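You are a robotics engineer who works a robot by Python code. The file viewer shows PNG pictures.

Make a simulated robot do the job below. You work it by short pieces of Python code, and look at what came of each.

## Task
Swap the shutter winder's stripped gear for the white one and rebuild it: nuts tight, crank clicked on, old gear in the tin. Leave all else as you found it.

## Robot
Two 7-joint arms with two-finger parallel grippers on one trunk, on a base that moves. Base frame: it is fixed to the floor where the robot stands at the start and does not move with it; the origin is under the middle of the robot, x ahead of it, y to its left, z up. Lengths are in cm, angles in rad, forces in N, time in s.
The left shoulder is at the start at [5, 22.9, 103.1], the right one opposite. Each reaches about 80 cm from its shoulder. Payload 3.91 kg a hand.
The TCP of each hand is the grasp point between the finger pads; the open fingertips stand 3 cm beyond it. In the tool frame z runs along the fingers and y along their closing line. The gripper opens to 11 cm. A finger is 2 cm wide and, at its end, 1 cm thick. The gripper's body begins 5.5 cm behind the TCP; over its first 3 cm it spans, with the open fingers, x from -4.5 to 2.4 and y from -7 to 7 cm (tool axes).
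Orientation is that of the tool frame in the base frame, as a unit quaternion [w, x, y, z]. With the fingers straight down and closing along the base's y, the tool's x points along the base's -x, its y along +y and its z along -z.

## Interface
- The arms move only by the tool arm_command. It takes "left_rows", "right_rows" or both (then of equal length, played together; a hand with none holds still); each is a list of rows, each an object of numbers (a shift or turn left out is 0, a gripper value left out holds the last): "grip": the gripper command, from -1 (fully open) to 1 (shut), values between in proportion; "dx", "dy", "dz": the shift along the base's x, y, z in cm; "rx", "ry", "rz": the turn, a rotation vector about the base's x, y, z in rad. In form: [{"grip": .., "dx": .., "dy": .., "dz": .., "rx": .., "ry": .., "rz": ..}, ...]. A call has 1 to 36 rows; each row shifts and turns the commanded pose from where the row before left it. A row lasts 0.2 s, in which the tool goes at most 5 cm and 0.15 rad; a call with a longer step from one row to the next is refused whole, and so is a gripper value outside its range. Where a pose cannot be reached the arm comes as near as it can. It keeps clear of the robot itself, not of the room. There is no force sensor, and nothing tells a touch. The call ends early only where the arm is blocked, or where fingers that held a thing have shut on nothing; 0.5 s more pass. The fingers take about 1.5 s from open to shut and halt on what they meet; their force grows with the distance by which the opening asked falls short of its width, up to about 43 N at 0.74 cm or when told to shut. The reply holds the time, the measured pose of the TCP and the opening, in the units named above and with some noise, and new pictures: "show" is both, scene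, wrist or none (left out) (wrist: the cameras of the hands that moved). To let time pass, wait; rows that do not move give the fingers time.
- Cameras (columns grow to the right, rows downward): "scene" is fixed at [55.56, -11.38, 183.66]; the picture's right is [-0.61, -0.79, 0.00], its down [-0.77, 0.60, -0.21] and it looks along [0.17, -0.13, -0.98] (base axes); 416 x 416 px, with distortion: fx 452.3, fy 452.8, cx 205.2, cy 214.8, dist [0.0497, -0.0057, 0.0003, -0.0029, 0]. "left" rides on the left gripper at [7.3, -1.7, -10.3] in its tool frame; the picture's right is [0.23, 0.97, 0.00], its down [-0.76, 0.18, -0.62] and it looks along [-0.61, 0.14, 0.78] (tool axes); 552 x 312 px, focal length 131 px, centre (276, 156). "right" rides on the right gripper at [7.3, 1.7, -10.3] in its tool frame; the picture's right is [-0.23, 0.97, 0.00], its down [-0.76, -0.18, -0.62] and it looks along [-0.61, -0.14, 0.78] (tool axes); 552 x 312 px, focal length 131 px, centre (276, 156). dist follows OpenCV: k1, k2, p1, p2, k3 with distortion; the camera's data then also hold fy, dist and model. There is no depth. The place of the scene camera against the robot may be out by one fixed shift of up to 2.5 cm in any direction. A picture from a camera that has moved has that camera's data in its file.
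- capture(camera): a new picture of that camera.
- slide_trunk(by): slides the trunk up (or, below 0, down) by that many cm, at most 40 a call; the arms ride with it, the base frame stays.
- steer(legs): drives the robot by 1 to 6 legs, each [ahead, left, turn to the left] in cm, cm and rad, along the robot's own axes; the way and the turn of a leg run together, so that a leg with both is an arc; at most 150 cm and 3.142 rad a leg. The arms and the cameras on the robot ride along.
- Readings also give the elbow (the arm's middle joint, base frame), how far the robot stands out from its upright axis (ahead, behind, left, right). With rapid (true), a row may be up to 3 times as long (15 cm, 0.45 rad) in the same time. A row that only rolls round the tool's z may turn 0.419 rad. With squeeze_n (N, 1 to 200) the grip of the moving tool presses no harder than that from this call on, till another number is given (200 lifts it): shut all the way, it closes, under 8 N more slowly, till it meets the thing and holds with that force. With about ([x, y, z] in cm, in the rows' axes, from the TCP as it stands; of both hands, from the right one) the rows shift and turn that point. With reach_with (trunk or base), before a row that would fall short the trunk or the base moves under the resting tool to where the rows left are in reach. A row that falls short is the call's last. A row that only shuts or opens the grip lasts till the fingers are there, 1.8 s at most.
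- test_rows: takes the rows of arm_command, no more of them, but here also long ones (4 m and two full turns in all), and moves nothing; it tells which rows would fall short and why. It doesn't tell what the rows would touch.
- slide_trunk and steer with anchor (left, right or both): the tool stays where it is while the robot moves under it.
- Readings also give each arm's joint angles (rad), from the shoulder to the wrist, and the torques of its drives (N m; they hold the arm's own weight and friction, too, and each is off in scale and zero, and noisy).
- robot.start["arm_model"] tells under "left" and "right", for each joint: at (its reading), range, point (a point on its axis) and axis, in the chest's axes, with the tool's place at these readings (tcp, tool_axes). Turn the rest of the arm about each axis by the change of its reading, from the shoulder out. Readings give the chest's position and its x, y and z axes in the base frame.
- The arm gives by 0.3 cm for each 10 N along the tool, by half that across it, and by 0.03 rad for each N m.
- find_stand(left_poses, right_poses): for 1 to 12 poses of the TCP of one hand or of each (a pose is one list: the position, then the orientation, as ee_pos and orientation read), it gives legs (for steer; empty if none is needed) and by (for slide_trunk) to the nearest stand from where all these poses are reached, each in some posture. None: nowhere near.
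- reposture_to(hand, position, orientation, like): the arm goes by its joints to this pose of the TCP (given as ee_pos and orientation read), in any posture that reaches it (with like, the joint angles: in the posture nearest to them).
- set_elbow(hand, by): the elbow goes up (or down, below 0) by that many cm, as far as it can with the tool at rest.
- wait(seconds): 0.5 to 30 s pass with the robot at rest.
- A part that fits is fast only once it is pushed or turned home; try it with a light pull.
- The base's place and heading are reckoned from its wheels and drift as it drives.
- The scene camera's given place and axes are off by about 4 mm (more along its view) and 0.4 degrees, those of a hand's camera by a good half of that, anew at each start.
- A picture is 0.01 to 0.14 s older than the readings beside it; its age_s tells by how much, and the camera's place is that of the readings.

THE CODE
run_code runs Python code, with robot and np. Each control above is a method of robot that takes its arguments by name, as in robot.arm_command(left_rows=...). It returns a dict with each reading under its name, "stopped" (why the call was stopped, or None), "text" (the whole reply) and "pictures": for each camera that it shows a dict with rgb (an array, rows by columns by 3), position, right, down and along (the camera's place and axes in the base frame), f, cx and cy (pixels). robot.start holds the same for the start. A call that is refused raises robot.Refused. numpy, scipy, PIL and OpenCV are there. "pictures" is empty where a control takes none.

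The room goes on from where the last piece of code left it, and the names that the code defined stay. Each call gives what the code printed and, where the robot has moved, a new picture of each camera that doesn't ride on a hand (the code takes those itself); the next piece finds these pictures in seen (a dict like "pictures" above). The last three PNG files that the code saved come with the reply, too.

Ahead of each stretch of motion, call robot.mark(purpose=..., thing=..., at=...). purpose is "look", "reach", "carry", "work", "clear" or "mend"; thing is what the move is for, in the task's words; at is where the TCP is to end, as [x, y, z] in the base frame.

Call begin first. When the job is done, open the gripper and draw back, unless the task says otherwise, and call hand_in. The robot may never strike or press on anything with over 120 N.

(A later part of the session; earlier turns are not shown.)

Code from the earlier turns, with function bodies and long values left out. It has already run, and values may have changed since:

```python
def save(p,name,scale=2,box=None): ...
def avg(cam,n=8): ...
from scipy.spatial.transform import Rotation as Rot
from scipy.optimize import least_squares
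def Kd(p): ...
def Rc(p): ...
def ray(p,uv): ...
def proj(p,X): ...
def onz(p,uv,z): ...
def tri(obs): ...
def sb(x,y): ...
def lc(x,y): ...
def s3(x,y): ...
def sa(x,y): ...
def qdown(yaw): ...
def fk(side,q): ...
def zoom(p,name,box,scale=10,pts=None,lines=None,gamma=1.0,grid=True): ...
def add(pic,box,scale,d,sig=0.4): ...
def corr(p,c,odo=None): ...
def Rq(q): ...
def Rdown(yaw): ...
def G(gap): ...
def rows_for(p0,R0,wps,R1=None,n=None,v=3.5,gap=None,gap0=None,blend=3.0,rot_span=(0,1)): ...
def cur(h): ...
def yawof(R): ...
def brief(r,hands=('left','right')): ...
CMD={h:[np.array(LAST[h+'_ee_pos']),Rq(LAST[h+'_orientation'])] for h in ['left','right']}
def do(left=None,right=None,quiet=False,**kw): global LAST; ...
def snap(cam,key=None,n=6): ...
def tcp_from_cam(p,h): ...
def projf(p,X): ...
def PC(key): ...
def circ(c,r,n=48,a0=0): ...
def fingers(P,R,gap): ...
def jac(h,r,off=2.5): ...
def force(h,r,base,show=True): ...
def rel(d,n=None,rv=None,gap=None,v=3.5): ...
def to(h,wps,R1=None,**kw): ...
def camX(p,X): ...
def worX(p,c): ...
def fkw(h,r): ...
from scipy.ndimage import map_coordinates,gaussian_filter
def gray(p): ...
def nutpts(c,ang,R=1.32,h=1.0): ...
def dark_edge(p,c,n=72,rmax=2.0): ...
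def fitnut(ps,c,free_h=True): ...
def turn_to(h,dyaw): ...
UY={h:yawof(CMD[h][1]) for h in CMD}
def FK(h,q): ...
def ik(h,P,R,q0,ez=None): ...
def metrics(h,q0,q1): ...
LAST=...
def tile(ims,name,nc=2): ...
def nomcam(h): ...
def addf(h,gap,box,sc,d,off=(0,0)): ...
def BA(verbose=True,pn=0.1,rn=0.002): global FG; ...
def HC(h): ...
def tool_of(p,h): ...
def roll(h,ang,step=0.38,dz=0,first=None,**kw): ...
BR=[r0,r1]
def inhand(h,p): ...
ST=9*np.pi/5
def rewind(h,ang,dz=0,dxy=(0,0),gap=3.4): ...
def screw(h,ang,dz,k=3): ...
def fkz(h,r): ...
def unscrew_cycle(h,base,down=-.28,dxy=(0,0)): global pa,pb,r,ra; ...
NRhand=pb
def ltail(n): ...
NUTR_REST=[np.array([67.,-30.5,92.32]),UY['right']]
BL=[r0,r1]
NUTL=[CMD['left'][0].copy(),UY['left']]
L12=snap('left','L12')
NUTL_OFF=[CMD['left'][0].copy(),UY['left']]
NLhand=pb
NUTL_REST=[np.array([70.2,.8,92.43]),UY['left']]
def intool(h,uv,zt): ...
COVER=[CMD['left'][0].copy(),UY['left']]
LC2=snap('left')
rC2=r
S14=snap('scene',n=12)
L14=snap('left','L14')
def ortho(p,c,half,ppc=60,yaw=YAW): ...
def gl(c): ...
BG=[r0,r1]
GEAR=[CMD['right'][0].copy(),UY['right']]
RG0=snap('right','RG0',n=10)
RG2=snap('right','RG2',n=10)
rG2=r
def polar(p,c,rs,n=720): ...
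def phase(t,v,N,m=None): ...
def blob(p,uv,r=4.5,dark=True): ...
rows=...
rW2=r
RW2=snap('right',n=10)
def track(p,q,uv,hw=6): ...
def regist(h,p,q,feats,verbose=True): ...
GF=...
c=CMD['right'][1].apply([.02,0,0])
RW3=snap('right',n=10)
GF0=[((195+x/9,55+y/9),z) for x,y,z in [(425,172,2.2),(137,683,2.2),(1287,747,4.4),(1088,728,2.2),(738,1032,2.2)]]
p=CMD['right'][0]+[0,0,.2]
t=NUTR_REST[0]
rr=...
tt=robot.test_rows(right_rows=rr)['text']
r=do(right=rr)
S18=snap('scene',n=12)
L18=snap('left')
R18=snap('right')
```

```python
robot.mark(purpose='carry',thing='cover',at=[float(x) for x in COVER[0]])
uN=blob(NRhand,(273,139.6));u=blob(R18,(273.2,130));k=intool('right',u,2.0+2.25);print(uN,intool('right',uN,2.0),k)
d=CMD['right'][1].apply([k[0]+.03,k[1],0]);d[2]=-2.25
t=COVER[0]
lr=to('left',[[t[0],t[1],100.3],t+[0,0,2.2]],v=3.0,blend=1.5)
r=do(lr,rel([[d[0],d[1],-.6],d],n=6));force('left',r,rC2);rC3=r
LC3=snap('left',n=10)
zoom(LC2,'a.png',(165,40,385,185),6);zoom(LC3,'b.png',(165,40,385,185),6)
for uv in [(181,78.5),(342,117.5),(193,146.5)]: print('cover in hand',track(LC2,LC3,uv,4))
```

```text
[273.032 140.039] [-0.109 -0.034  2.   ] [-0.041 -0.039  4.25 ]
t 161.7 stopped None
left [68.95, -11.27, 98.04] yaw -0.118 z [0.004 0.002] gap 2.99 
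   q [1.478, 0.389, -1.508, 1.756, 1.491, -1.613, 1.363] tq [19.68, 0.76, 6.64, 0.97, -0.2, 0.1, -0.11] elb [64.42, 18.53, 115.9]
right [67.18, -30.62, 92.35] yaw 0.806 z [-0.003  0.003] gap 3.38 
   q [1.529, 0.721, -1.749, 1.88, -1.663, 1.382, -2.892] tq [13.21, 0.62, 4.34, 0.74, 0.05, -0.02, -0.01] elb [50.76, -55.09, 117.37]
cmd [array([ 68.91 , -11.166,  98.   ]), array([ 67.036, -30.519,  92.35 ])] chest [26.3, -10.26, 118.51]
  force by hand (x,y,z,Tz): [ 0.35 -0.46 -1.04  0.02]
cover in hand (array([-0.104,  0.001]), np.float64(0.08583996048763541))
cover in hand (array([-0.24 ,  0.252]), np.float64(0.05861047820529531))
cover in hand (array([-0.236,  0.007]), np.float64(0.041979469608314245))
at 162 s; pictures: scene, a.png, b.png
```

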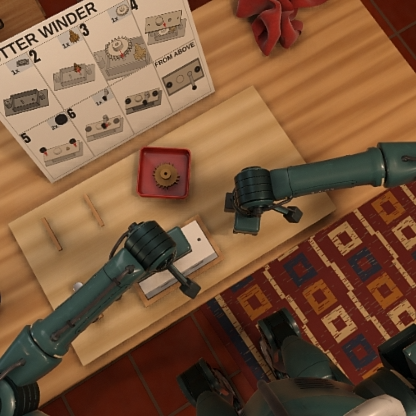

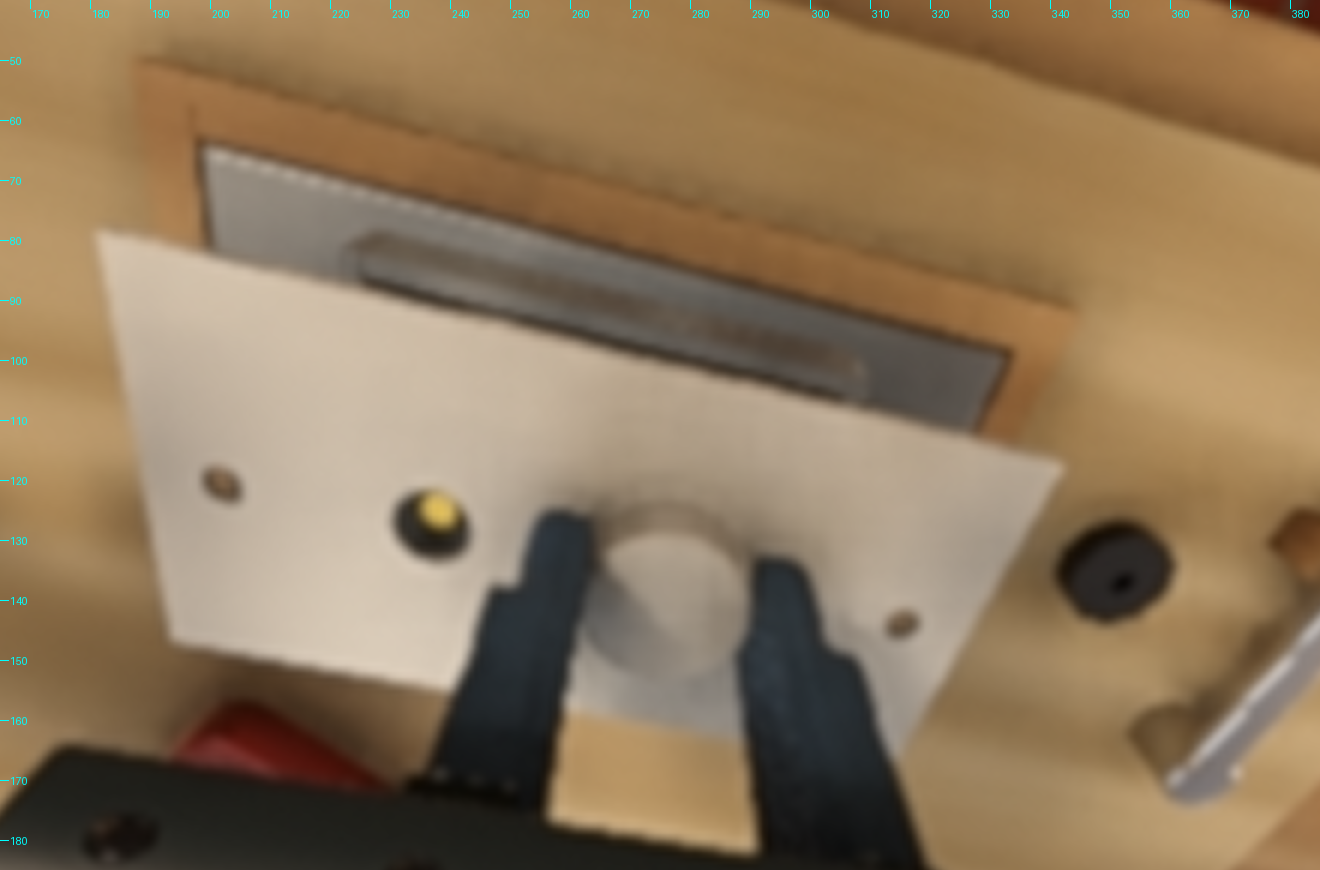

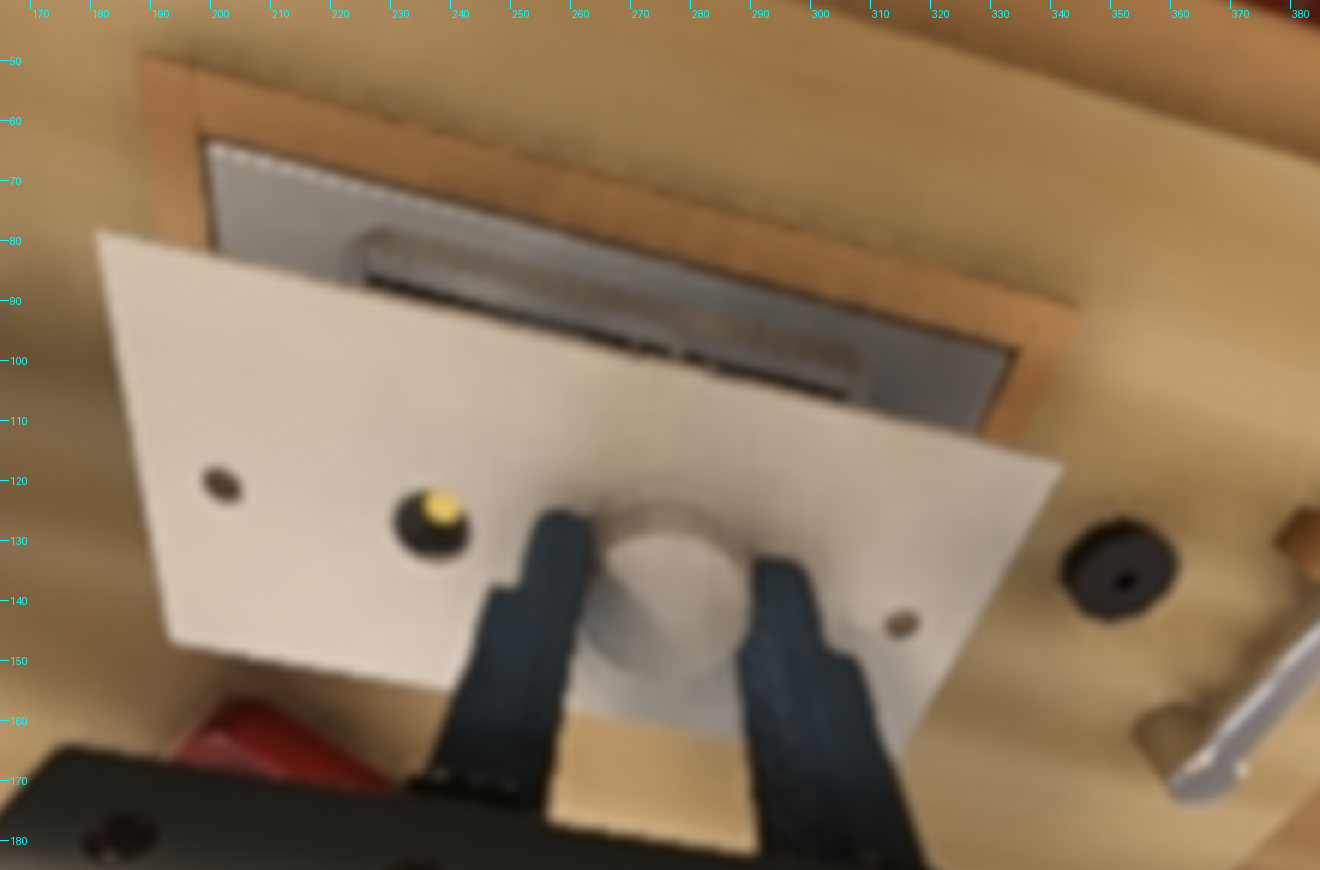

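```python
CF=[((165+x/6,40+y/6),z) for x,y,z in [(202,145,8.2),(1010,352,8.2),(438,510,4.3),(1122,582,7.7),(1178,783,6.3),(1072,312,8.2)]]
x=regist('left',LC2,LC3,CF)
c=-CMD['left'][1].apply([x[0],x[1],0]);print(c)
r=do(rel([c+[0,0,-.2],c+[0,0,-1.1]],n=4),[{'grip':1.0}]);F=force('left',r,[rC2,rC3]);BR2=[rC3,r]
if F[2]>-4.5:
    r=do(rel([0,0,-.6],n=2));F=force('left',r,[rC2,rC3])
if F[2]>-4.5:
    r=do(rel([0,0,-.55],n=2));F=force('left',r,[rC2,rC3])
LC4=snap('left',n=10);RN=snap('right')
zoom(LC4,'a.png',(165,40,385,185),6)
tile([zoom(NRhand,None,(235,100,315,170),8),zoom(RN,None,(235,100,315,170),8)],'b.png');print(blob(RN,(273,139.6)),uN)
```

```text
[([0.47, -0.74], np.float64(0.2)), ([0.81, -0.31], np.float64(0.1)), ([0.24, -0.19], np.float64(0.18)), ([0.63, -0.22], np.float64(0.06)), ([0.51, 0.24], np.float64(0.29)), ([0.68, -0.33], np.float64(0.12))]
hand shift (tool) [-0.069 -0.041  0.032 -0.001  0.002  0.   ] rms 0.10455579932993211
[-0.064  0.048  0.   ]
t 162.9 stopped None
left [68.88, -11.07, 96.95] yaw -0.118 z [ 0.004 -0.   ] gap 2.99 
   q [1.459, 0.391, -1.52, 1.759, 1.47, -1.597, 1.363] tq [19.65, 0.0, 6.56, 0.65, -0.15, 0.01, -0.15] elb [64.19, 18.32, 115.04]
right [67.18, -30.61, 92.35] yaw 0.806 z [-0.003  0.003] gap 2.57 
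   q [1.527, 0.721, -1.749, 1.88, -1.663, 1.382, -2.892] tq [13.45, -0.64, 4.25, 0.76, 0.06, 0.0, -0.02] elb [50.76, -55.09, 117.37]
cmd [array([ 68.847, -11.118,  96.9  ]), array([ 67.036, -30.519,  92.35 ])] chest [26.3, -10.25, 118.51]
  force by hand (x,y,z,Tz): [ 0.04 -0.16 -0.66 -0.02]
t 163.5 stopped None
left [68.83, -11.31, 96.42] yaw -0.118 z [0.004 0.002] gap 2.99 
   q [1.449, 0.391, -1.527, 1.758, 1.457, -1.588, 1.361] tq [20.1, -0.36, 6.71, 0.6, -0.17, 0.01, -0.16] elb [64.05, 18.75, 114.94]
cmd [array([ 68.847, -11.118,  96.3  ])] chest [26.3, -10.25, 118.51]
  force by hand (x,y,z,Tz): [ 0.12 -0.27 -0.04 -0.04]
t 164.4 stopped None
left [68.95, -11.11, 95.8] yaw -0.118 z [0.002 0.004] gap 2.99 
   q [1.449, 0.389, -1.546, 1.752, 1.454, -1.573, 1.361] tq [19.22, 0.56, 6.16, 1.1, -0.13, 0.07, -0.13] elb [63.99, 18.58, 115.17]
cmd [array([ 68.847, -11.118,  95.75 ])] chest [26.32, -10.23, 118.65]
  force by hand (x,y,z,Tz): [-0.23 -0.17 -1.74 -0.02]
[272.864 139.608] [273.032 140.039]
at 164 s; pictures: scene, a.png, b.png
```

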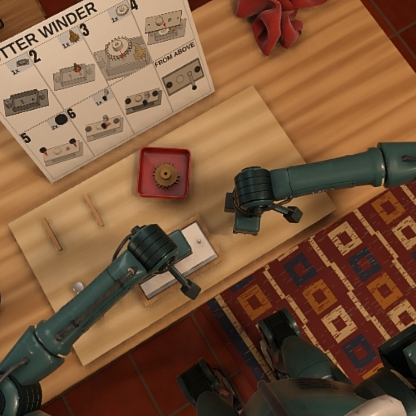

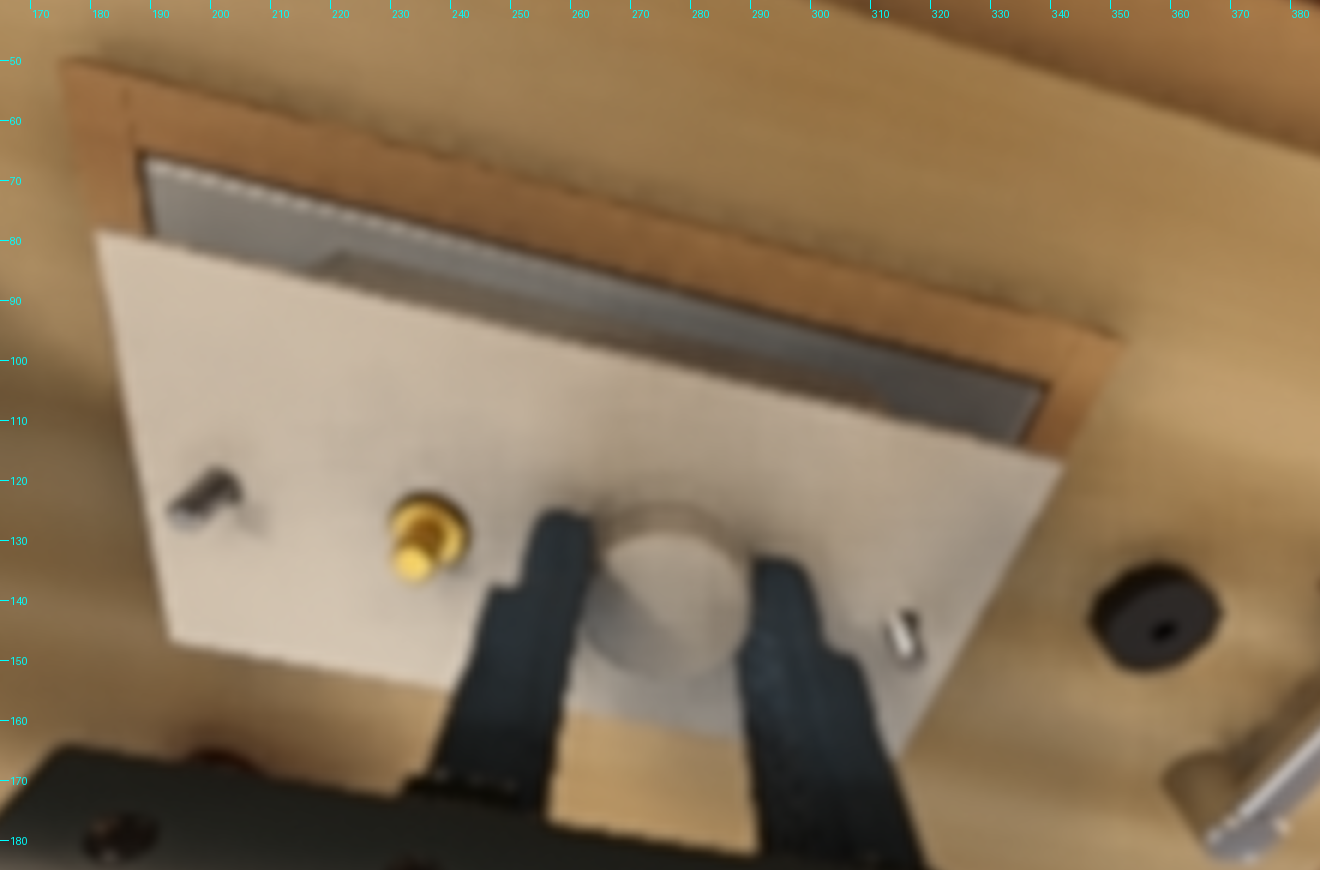

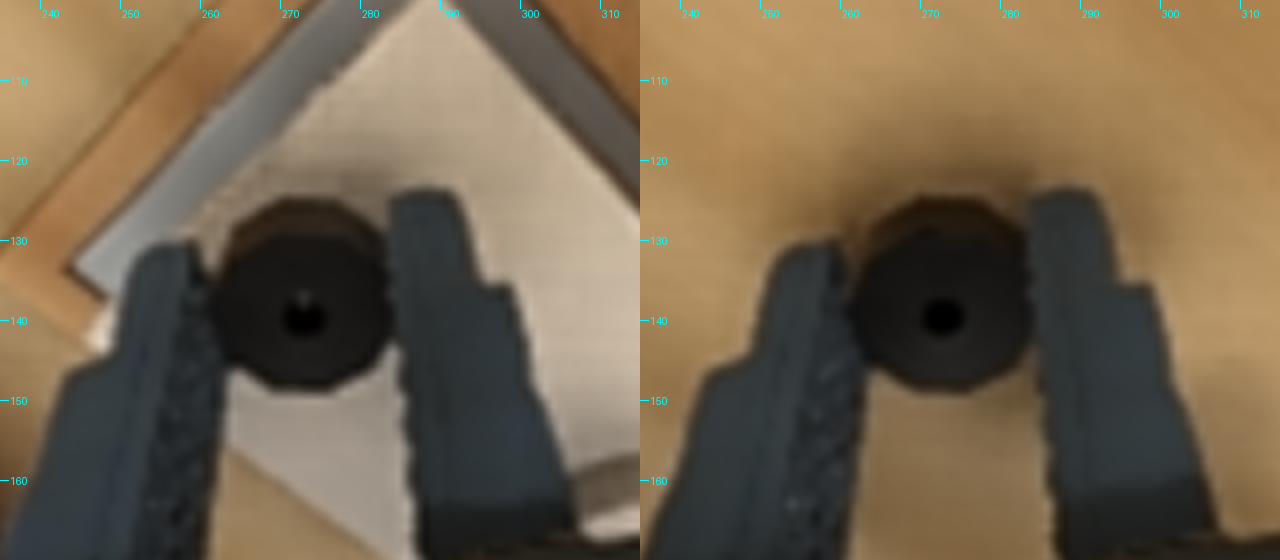

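```python
robot.mark(purpose='reach',thing='left nut',at=[float(x) for x in NUTL_REST[0]])
p=CMD['left'][0];t=NUTL_REST[0]
print(UY['left'],NUTL_REST[1])
rows=[dict(dz=0.,grip=G(4.0)),dict(dz=0.)]+rows_for(p,None,[[p[0],p[1],99.8],[t[0],t[1],99.5],[t[0],t[1],94.7]],[0,0,NUTL_REST[1]-UY['left']],n=18,blend=2,rot_span=(.1,.92));UY['left']=NUTL_REST[1]
print(max(abs(w.get('rz',0)) for w in rows))
r=do(rows)
L19=snap('left')
uNL=blob(NLhand,(276,141.6));u=blob(L19,(276,131.5));k=intool('left',u,2.05+2.25);print(uNL,intool('left',uNL,2.05),u,k)
zoom(L19,'a.png',(225,85,325,175),10)
```

```text
-0.111 1.3990888156922479
0.13641272047807138
t 168.9 stopped None
left [70.24, 0.78, 94.7] yaw 1.395 z [-0.004  0.002] gap 4.0 
   q [1.4, 0.754, -1.518, 1.915, 1.435, -1.555, 2.672] tq [17.78, 0.76, 6.24, 0.96, -0.19, 0.09, -0.22] elb [59.53, 28.88, 114.46]
cmd [array([70.2,  0.8, 94.7])] chest [26.29, -10.09, 118.47]
[276.128 141.586] [-0.074  0.041  2.05 ] [276.406 131.71 ] [-0.062  0.074  4.3  ]
at 169 s; pictures: scene, a.png
```

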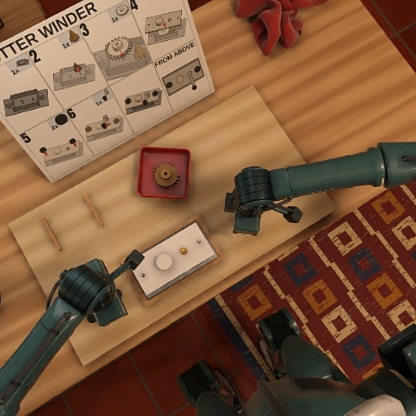

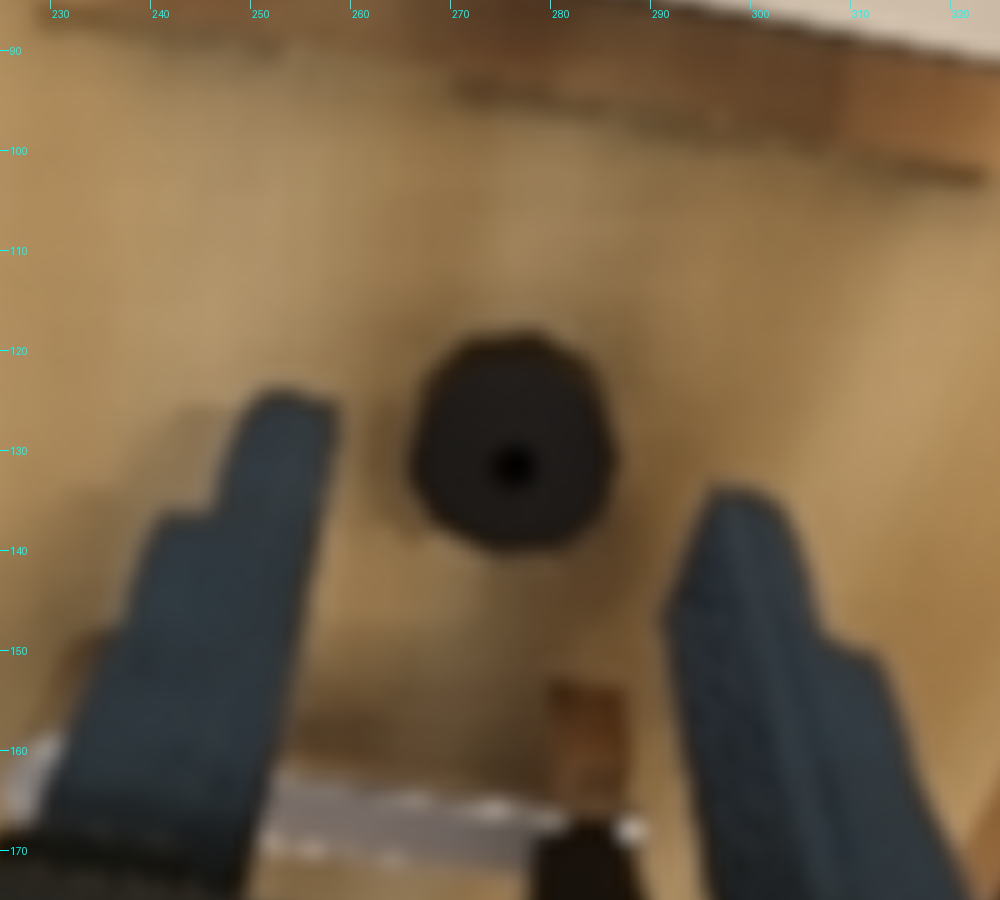

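```python
r0=do(rel([0,0,-2.24],n=4,gap=3.4)+[{'dx':0.},{'grip':1.0}])
LN=snap('left');print(blob(LN,(276,141.6)),uNL)
robot.mark(purpose='carry',thing='left nut',at=[float(x) for x in NUTL_OFF[0]])
p=CMD['left'][0];t=NUTL_OFF[0]
r=do(to('left',[[p[0],p[1],99.2],[t[0],t[1],99.2],[t[0],t[1],97.7]],n=10,blend=1.6));rN=r
LN1=snap('left',n=10);print(blob(LN1,(276,141.6)))
tile([zoom(NLhand,None,(225,20,345,170),6),zoom(LN1,None,(225,20,345,170),6)],'a.png')
```

```text
t 170.6 stopped None
left [70.18, 0.78, 92.41] yaw 1.395 z [-0.004  0.002] gap 2.58 
   q [1.358, 0.747, -1.539, 1.902, 1.388, -1.518, 2.67] tq [18.13, 1.13, 6.45, 1.4, -0.15, 0.02, -0.16] elb [59.57, 28.71, 113.53]
cmd [array([70.2 ,  0.8 , 92.46])] chest [26.29, -10.09, 118.47]
[275.991 142.422] [276.128 141.586]
t 172.9 stopped None
left [69.51, -6.41, 97.74] yaw 1.395 z [-0.004  0.002] gap 2.58 
   q [1.459, 0.536, -1.494, 1.838, 1.485, -1.618, 2.81] tq [19.57, 1.21, 6.87, 1.33, -0.23, 0.07, -0.22] elb [62.91, 22.82, 115.5]
cmd [array([69.54 , -6.335, 97.7  ])] chest [26.29, -10.1, 118.44]
[275.949 142.433]
at 173 s; pictures: scene, a.png
```

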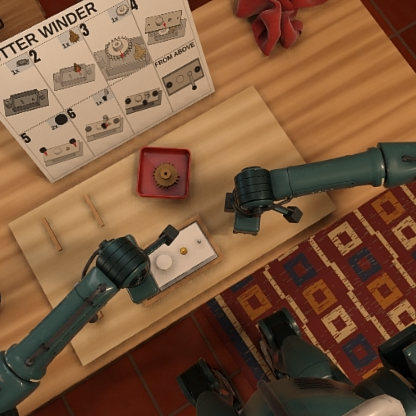

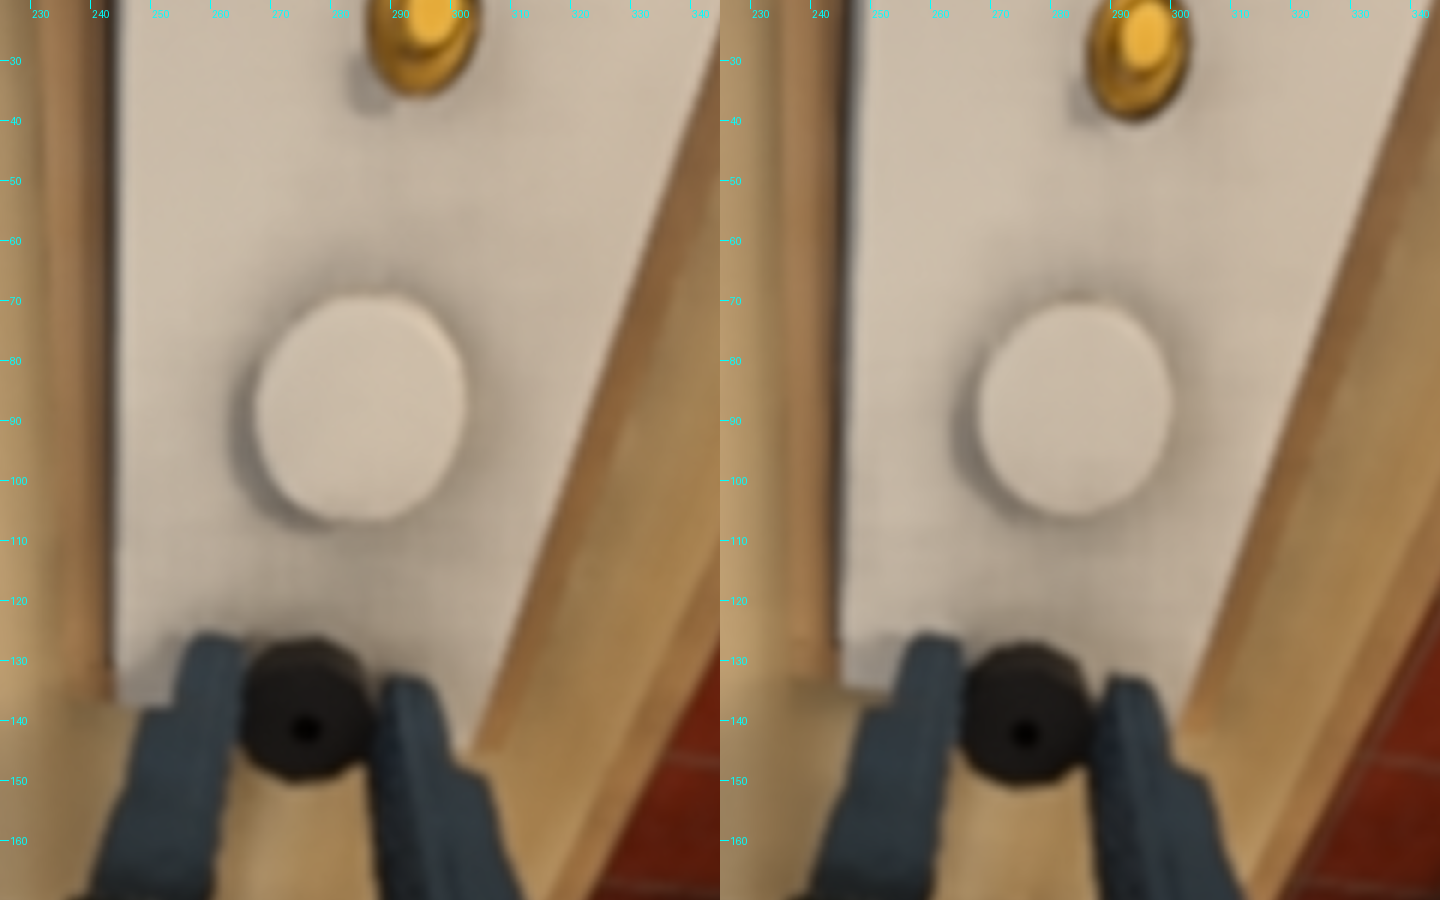

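```python
from scipy.ndimage import spline_filter
def dense(h,p,q,feats,z0,yaw0=0):
    H=HC(h);A=gray(p);Bs=spline_filter(gray(q));D=[]
    for (u,v),z,hw in feats:
        yy,xx=np.mgrid[-hw:hw+.01,-hw:hw+.01];uu=(u+xx).ravel();vv=(v+yy).ravel()
        d=np.c_[(uu-H['cx'])/H['f'],(vv-H['cy'])/H['f'],np.ones(uu.size)]@Rc(H);X=H['position']+d*((z-H['position'][2])/d[:,2])[:,None]
        a=map_coordinates(A,[vv,uu],order=3);D.append((X,(a-a.mean())/a.std()))
    c=np.array([0,0,3.5])
    def res(x):
        R=Rot.from_rotvec([x[4],x[5],x[3]]);o=[]
        for X,a in D:
            uv=projf(H,R.inv().apply(X-c-x[:3])+c);b=map_coordinates(Bs,[uv[:,1],uv[:,0]],order=3,prefilter=False);o.append(((b-b.mean())/b.std()-a)*10/np.sqrt(len(a)))
        return np.r_[np.concatenate(o),x[4:]/.003,(x[2]-z0)/.08,(x[3]-yaw0)/.005]
    s=least_squares(res,[.01,.01,z0,yaw0,0,0],x_scale=[.1,.1,.1,.005,.005,.005]);print('hand shift (tool)',s.x,'cost',s.cost);return s.x
f6=lambda x,y:(225+x/6,20+y/6)
x=dense('left',NLhand,LN1,[(f6(415,75),4.1,6),(f6(300,490),2.8,5),(f6(440,330),2.8,5),(f6(430,490),2.8,5),(f6(120,690),4.1,4),(f6(560,520),4.1,4),(f6(680,150),4.1,4),(f6(122,200),4.1,3)],-1.084)
dn=intool('left',blob(LN1,(276,141.6)),2.05)-intool('left',uNL,2.05);print(dn)
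c=-CMD['left'][1].apply([x[0]+dn[0],x[1],0]);print(c)
assert np.abs(c).max()<.25
r=do(rel([c+[0,0,-.1],c+[0,0,-.75]],n=4));F=force('left',r,BL+[rN])
if F[2]>-4:
    r=do(rel([0,0,-.75],n=3));F=force('left',r,BL+[rN])
a=snap('left');zoom(a,'a.png',(235,100,315,170),10)
```

```text
hand shift (tool) [ 0.19   0.041 -1.019 -0.011  0.001 -0.002] cost 27.90175914373805
[-0.111  0.006  0.   ]
[ 0.054  0.07  -0.   ]
t 173.9 stopped None
left [69.67, -6.21, 96.93] yaw 1.395 z [-0.004  0.002] gap 2.58 
   q [1.445, 0.539, -1.501, 1.836, 1.471, -1.607, 2.805] tq [19.28, 0.83, 6.31, 0.77, -0.13, 0.14, -0.18] elb [62.64, 22.85, 115.21]
cmd [array([69.594, -6.265, 96.95 ])] chest [26.3, -10.09, 118.44]
  force by hand (x,y,z,Tz): [-0.22 -0.45 -1.24  0.02]
t 174.7 stopped None
left [69.56, -6.31, 96.2] yaw 1.395 z [-0.004  0.002] gap 2.58 
   q [1.433, 0.539, -1.508, 1.834, 1.457, -1.597, 2.803] tq [19.77, 1.26, 6.7, 1.01, -0.33, 0.09, -0.13] elb [62.92, 22.73, 114.87]
cmd [array([69.594, -6.265, 96.2  ])] chest [26.29, -10.1, 118.44]
  force by hand (x,y,z,Tz): [ 0.3  -0.08  0.02  0.03]
at 175 s; pictures: scene, a.png
```

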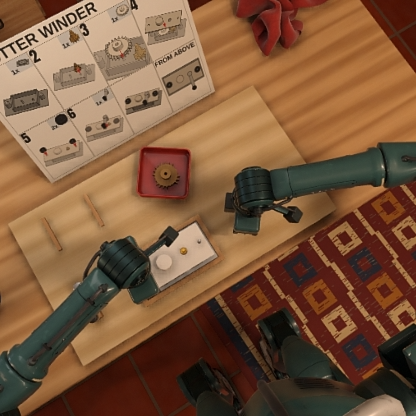

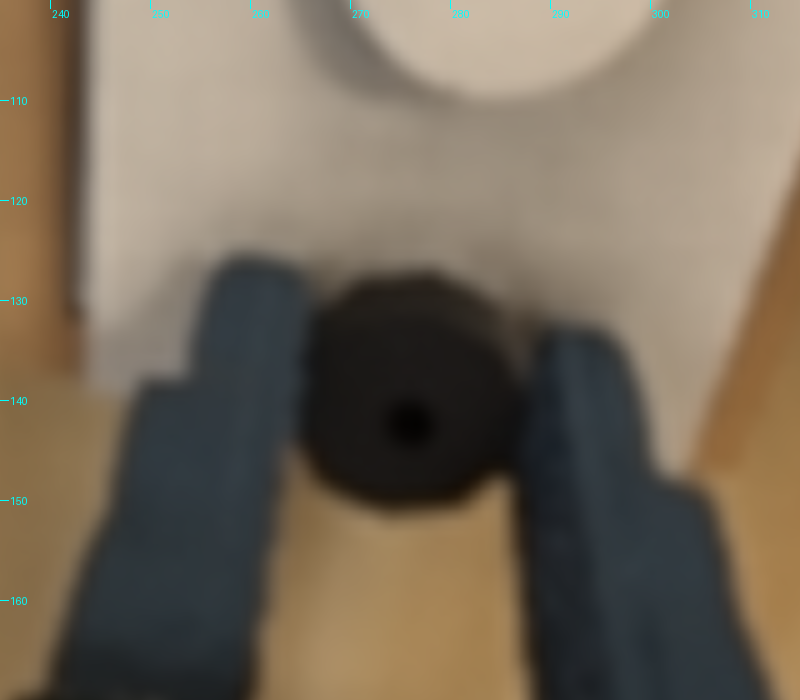

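```python
robot.mark(purpose='work',thing='left nut',at=[float(x) for x in NUTL[0]])
BL2=BL+[rN,r]
for i in range(3):
    r=do([dict(dz=-.15)],quiet=True);F=force('left',r,BL2)
    if F[2]<-3: break
print(CMD['left'][0],fkz('left',r))
r=do(roll('left',-np.pi/2,first=[.12,.2],step=.3));F=force('left',r,BL2);print(fkz('left',r));tight={'left':np.pi/2}
a=snap('left');zoom(a,'a.png',(235,100,315,170),10);print(blob(a,(276,141.6)))
```

```text
force by hand (x,y,z,Tz): [ 0.51 -1.02 -5.75 -0.06]
[69.594 -6.265 96.05 ] [69.528 -6.194 96.178]
t 176.8 stopped None
left [69.53, -6.28, 96.17] yaw -0.172 z [0.    0.004] gap 2.58 
   q [1.468, 0.539, -1.559, 1.834, 1.473, -1.557, 1.241] tq [18.17, 0.25, 5.36, 0.09, -0.43, 0.43, -0.19] elb [62.76, 22.97, 115.81]
cmd [array([69.594, -6.265, 96.05 ])] chest [26.3, -10.12, 118.78]
  force by hand (x,y,z,Tz): [ 1.39 -1.72 -5.64 -0.  ]
[69.638 -6.281 96.312]
[275.848 143.298]
at 177 s; pictures: scene, a.png
```

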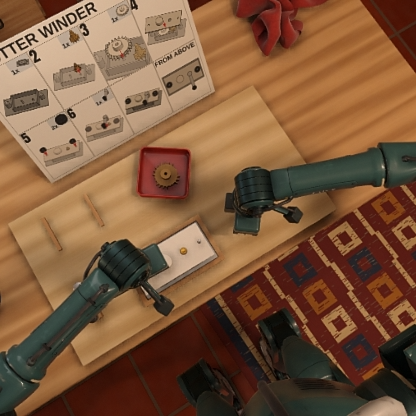

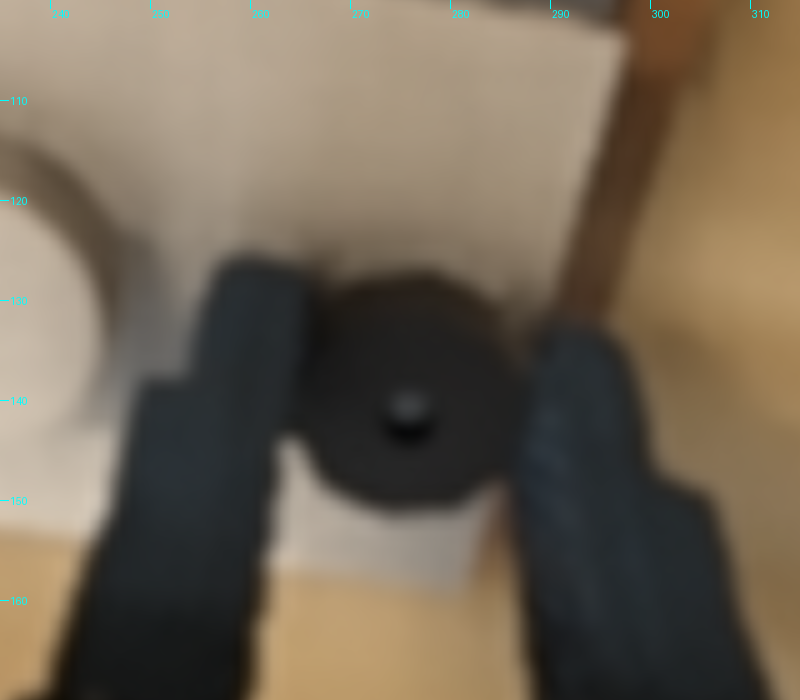

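```python
def nudge(h,F,dz,s):
    UY[h]+=.14*s;return [dict(dx=float(np.clip(-.015*F[0],-.1,.1)),dy=float(np.clip(-.015*F[1],-.1,.1)),dz=float(dz),rz=.14*s)]
r=do(nudge('left',F,-.02,-1)+roll('left',-1.9));F=force('left',r,BL2)
assert np.abs(F[:3]).max()<14
r=do(nudge('left',F,-.02,-1)+roll('left',-(ST-np.pi/2-2.04-.14)));F=force('left',r,BL2);tight['left']=ST;z0=fkz('left',r)
pa=snap('left')
r=do([dict(dz=.2),dict(dz=.18)]);F=force('left',r,BL2);print(z0,fkz('left',r))
pb=snap('left');tile([zoom(pa,None,(235,100,315,170),8),zoom(pb,None,(235,100,315,170),8)],'a.png')
```

```text
t 178.3 stopped None
left [69.67, -6.26, 96.08] yaw -2.211 z [ 0.001 -0.002] gap 2.58 
   q [1.508, 0.545, -1.602, 1.84, 1.501, -1.52, -0.799] tq [16.85, -0.08, 5.23, -0.13, -0.12, 0.22, -0.25] elb [62.99, 23.14, 116.72]
cmd [array([69.573, -6.239, 96.03 ])] chest [26.32, -10.11, 118.53]
  force by hand (x,y,z,Tz): [ 0.22 -1.23 -6.35 -0.  ]
t 180.1 stopped None
left [69.68, -6.31, 96.05] yaw 2.024 z [-0.004  0.   ] gap 2.58 
   q [1.532, 0.541, -1.628, 1.833, 1.524, -1.504, -2.848] tq [17.24, 1.16, 5.31, 0.04, -0.41, -0.09, -0.2] elb [63.09, 22.8, 117.44]
cmd [array([69.57 , -6.221, 96.01 ])] chest [26.21, -10.12, 118.34]
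  force by hand (x,y,z,Tz): [ 0.9   0.54 -5.23  0.01]
t 180.7 stopped None
left [69.68, -6.31, 96.05] yaw 2.024 z [-0.004  0.   ] gap 2.58 
   q [1.532, 0.541, -1.628, 1.834, 1.524, -1.506, -2.848] tq [22.59, 1.85, 7.49, 0.38, -0.25, -0.55, -0.13] elb [63.09, 22.8, 117.44]
cmd [array([69.57 , -6.221, 96.39 ])] chest [26.44, -10.22, 118.48]
  force by hand (x,y,z,Tz): [-0.05  2.91  5.64  0.06]
[69.521 -6.254 96.105] [69.702 -6.322 96.217]
at 181 s; pictures: scene, a.png
```

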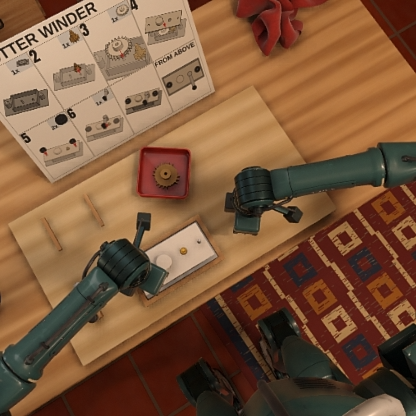

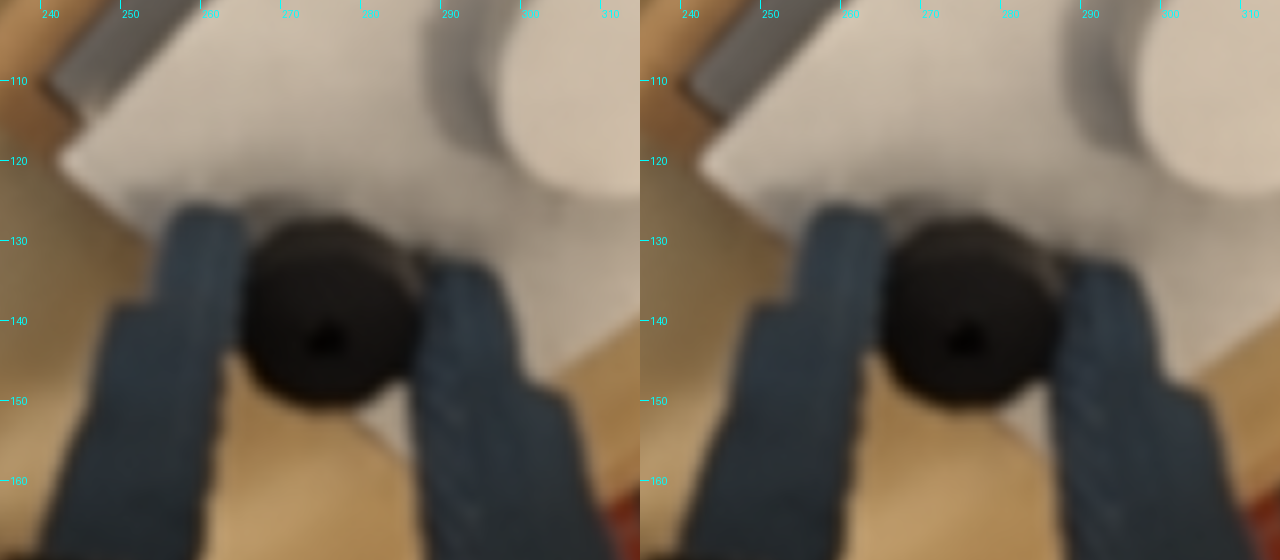

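```python
def tq7(h,r): return r[h+'_joint torques'][6]
def yerr(h,r): return (yawof(Rq(r[h+'_orientation']))-UY[h]+np.pi)%(2*np.pi)-np.pi
ra=rewind('left',ST,96.19-CMD['left'][0][2],(-.02,-.08));force('left',ra,BL2)
r=screw('left',-ST,-.08,k=2);tight['left']+=ST;F=force('left',r,BL2);assert np.abs(F[:3]).max()<12 and abs(F[3])<.25
ra=rewind('left',ST,0);force('left',ra,BL2)
r=screw('left',-ST,-.07,k=2);tight['left']+=ST;F=force('left',r,BL2);assert np.abs(F[:3]).max()<12 and abs(F[3])<.25
pa=snap('left')
ra=rewind('left',ST,0);force('left',ra,BL2)
pb=snap('left');tile([zoom(pa,None,(235,100,315,170),8),zoom(pb,None,(235,100,315,170),8)],'a.png');print(tight['left']/2/np.pi)
```

```text
t 185.2 stopped None
left [69.7, -6.3, 96.17] yaw 1.394 z [0.    0.003] gap 2.58 
   q [1.436, 0.539, -1.517, 1.836, 1.454, -1.587, 2.803] tq [19.06, 0.77, 6.47, 0.7, -0.18, -0.02, -0.18] elb [62.61, 22.97, 114.88]
cmd [array([69.55 , -6.301, 96.19 ])] chest [26.29, -10.1, 118.54]
  force by hand (x,y,z,Tz): [-0.27  0.12 -0.85  0.  ]
t 189.0 stopped None
left [69.58, -6.37, 96.15] yaw 2.024 z [-0.001  0.003] gap 2.58 
   q [1.527, 0.538, -1.634, 1.834, 1.513, -1.499, -2.845] tq [18.66, 1.31, 6.88, 0.43, -0.15, 0.13, -0.13] elb [62.89, 22.86, 117.31]
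cmd [array([69.55 , -6.301, 96.11 ])] chest [26.31, -10.2, 118.54]
  force by hand (x,y,z,Tz): [-0.01 -0.37 -0.68  0.1 ]
t 193.6 stopped None
left [69.56, -6.34, 96.13] yaw 1.394 z [-0.002 -0.001] gap 2.58 
   q [1.44, 0.541, -1.525, 1.834, 1.459, -1.58, 2.801] tq [19.48, 0.16, 6.45, 0.96, -0.16, -0.02, -0.18] elb [62.76, 22.95, 114.95]
cmd [array([69.55 , -6.301, 96.11 ])] chest [26.29, -10.22, 118.53]
  force by hand (x,y,z,Tz): [-0.56 -0.1  -0.43 -0.04]
t 197.4 stopped None
left [69.48, -6.26, 95.98] yaw 2.022 z [-0.003 -0.001] gap 2.58 
   q [1.529, 0.539, -1.644, 1.831, 1.515, -1.489, -2.85] tq [20.58, 1.01, 7.01, 0.78, -0.18, 0.08, -0.08] elb [63.07, 22.94, 117.6]
cmd [array([69.55 , -6.301, 96.04 ])] chest [26.19, -10.18, 118.73]
  force by hand (x,y,z,Tz): [-0.15 -0.09  1.48  0.1 ]
t 201.8 stopped None
left [69.56, -6.37, 96.11] yaw 1.399 z [-0.001  0.004] gap 2.58 
   q [1.429, 0.538, -1.51, 1.834, 1.45, -1.595, 2.808] tq [19.75, 0.52, 6.86, 1.02, -0.23, 0.05, -0.14] elb [62.61, 22.87, 114.65]
cmd [array([69.55 , -6.301, 96.04 ])] chest [26.24, -10.13, 118.5]
  force by hand (x,y,z,Tz): [-0.25 -0.25  0.49  0.  ]
2.7
at 202 s; pictures: scene, a.png
```

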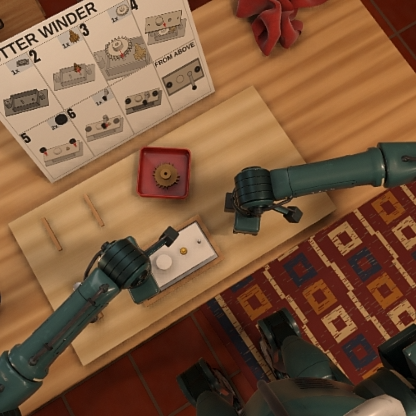

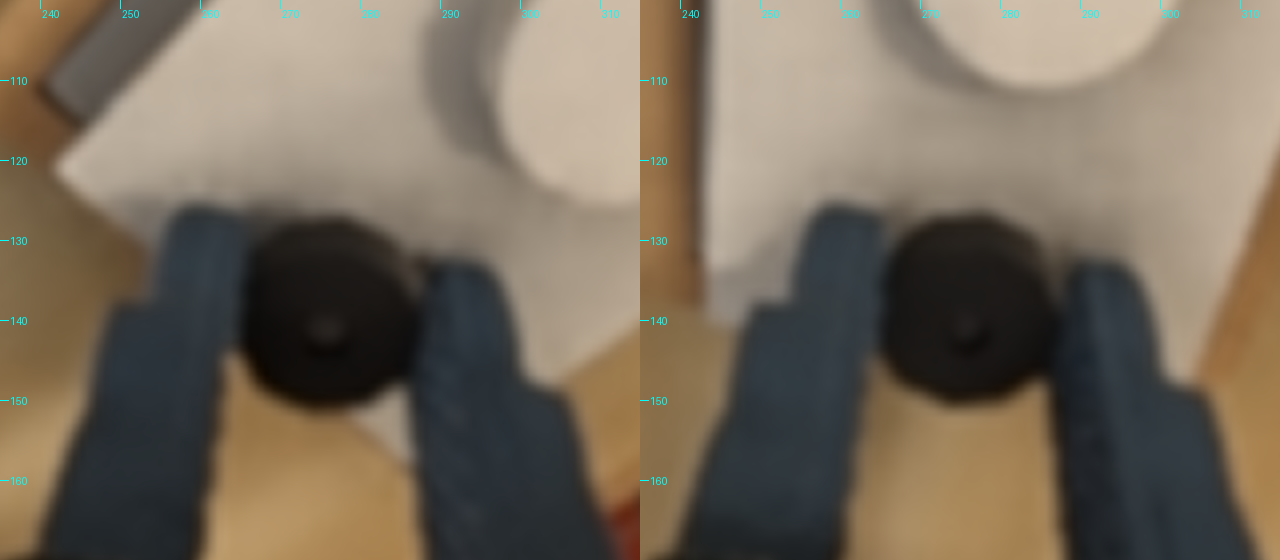

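```python
T0={'left':-0.15,'right':-0.01}
def creep(h,step,lim,maxn=30):
    global r
    for i in range(maxn):
        q7=LAST[h+'_joint angles'][6];room=(q7+2.87) if h=='left' else (2.87-q7)
        if room<.06: return 'end'
        s=min(step,room)
        r=do(**{h:roll(h,-s)},quiet=True);tight[h]+=s;T=abs(tq7(h,r)-T0[h])
        print('turns %.3f  T %.2f  lag %.3f gap %.2f'%(tight[h]/2/np.pi,tq7(h,r)-T0[h],yerr(h,r),r[h+'_finger_gap']),np.round(force(h,r,BL2 if h=='left' else BR,False),1))
        if T>lim or r['stopped'] or r[h+'_finger_gap']>2.68: return 'seat'
    return 'n'
UY['left']-=.14
r=do([dict(dz=-.05,rz=-.14,grip=1.0)]+roll('left',-(1.5*np.pi-.14)),squeeze_n=25);tight['left']+=1.5*np.pi;F=force('left',r,BL2)
st=creep('left',.32,.2) if abs(tq7('left',r)-T0['left'])<.2 else 'seat';print(st)
if st=='end':
    ra=rewind('left',ST,-.03);force('left',ra,BL2)
    st=creep('left',.3,.2);print(st)
a=snap('left');tile([zoom(L12,None,(235,100,315,170),8,gamma=.7),zoom(a,None,(235,100,315,170),8,gamma=.7)],'a.png')
```

```text
t 205.0 stopped None
left [69.63, -6.3, 96.02] yaw 2.967 z [-0.004 -0.002] gap 2.58 
   q [1.52, 0.539, -1.628, 1.833, 1.51, -1.501, -1.906] tq [17.75, -0.58, 6.13, 1.41, 0.0, 0.32, -0.24] elb [63.28, 22.84, 117.39]
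cmd [array([69.55 , -6.301, 95.99 ])] chest [26.27, -10.16, 118.8]
  force by hand (x,y,z,Tz): [-1.21 -1.89 -3.21 -0.1 ]
turns 3.501  T -0.02  lag -0.006 gap 2.58 [-0.6 -0.1 -0.1  0. ]
turns 3.552  T -0.06  lag -0.005 gap 2.58 [-0.   0.2 -1.4 -0. ]
turns 3.603  T -0.05  lag -0.004 gap 2.58 [-0.5 -0.5 -1.3  0. ]
end
t 211.6 stopped None
left [69.58, -6.31, 95.94] yaw 1.377 z [-0.001  0.004] gap 2.6 
   q [1.435, 0.536, -1.522, 1.833, 1.452, -1.587, 2.786] tq [19.35, 0.37, 6.55, 1.32, -0.1, 0.02, -0.18] elb [62.78, 22.49, 114.79]
cmd [array([69.55 , -6.301, 95.96 ])] chest [26.4, -10.12, 118.65]
  force by hand (x,y,z,Tz): [-0.95 -0.22 -0.15 -0.05]
turns 3.651  T -0.07  lag -0.004 gap 2.59 [-0.6  0.2  1.1 -0.1]
turns 3.698  T -0.03  lag -0.000 gap 2.59 [-0.9  0.3  0.3 -0. ]
turns 3.746  T -0.06  lag -0.001 gap 2.59 [-0.4  0.1  0.7 -0. ]
turns 3.794  T -0.01  lag -0.003 gap 2.59 [-0.8 -0.2  0.2  0. ]
turns 3.842  T -0.05  lag -0.004 gap 2.59 [-1.8 -1.9 -1.7 -0.1]
turns 3.889  T 0.01  lag -0.001 gap 2.59 [-1.8 -2.3  1.  -0.1]
turns 3.937  T -0.04  lag -0.003 gap 2.59 [-0.9 -0.7  0.3 -0. ]
turns 3.985  T -0.05  lag 0.002 gap 2.59 [ 0.1 -3.2 -1.4 -0. ]
turns 4.033  T -0.26  lag 0.006 gap 2.59 [-0.5 -3.1 -0.3 -0.2]
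seat
at 217 s; pictures: scene, a.png
```

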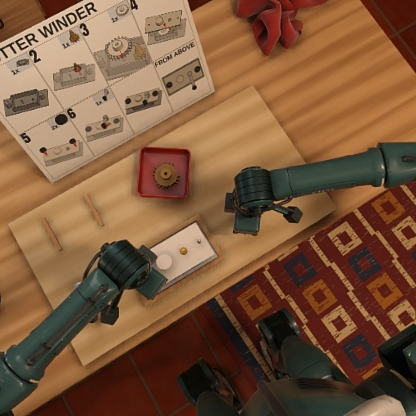

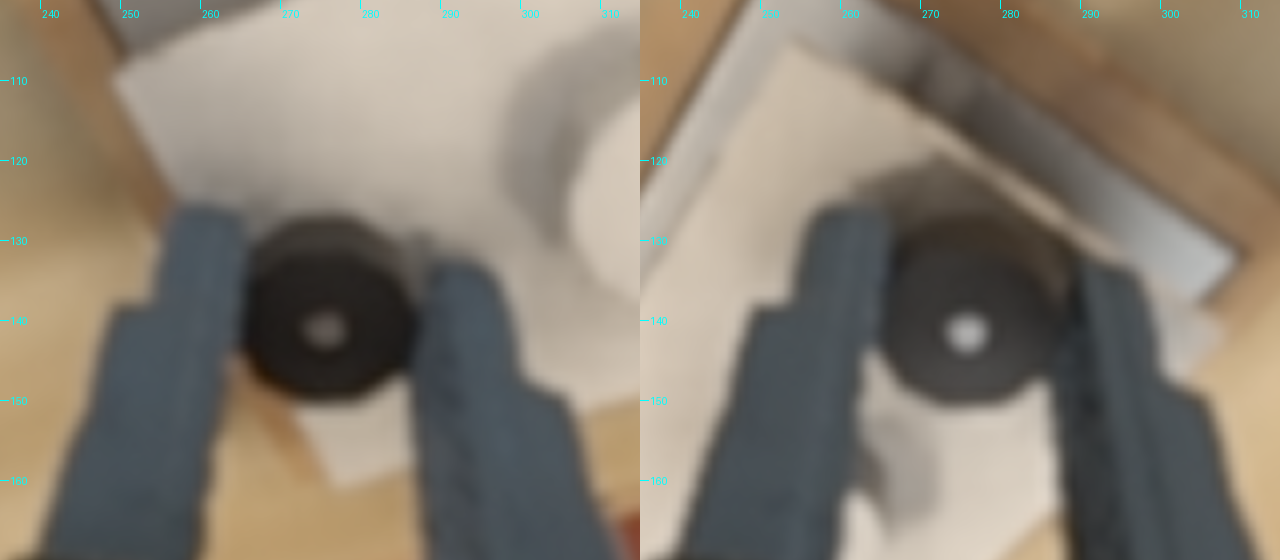

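```python
print(creep('left',.1,.6,maxn=3))
a2=snap('left');tile([zoom(a,None,(235,100,315,170),8,gamma=.7),zoom(a2,None,(235,100,315,170),8,gamma=.7)],'a.png')
```

```text
turns 4.048  T -0.18  lag 0.001 gap 2.59 [ 0.4  0.1 -0.4 -0.1]
turns 4.064  T -0.13  lag 0.001 gap 2.57 [-0.1  0.3 -1.  -0.1]
turns 4.080  T -0.17  lag 0.002 gap 2.52 [-0.1  0.5 -0.8 -0.1]
n
at 219 s; pictures: scene, a.png
```

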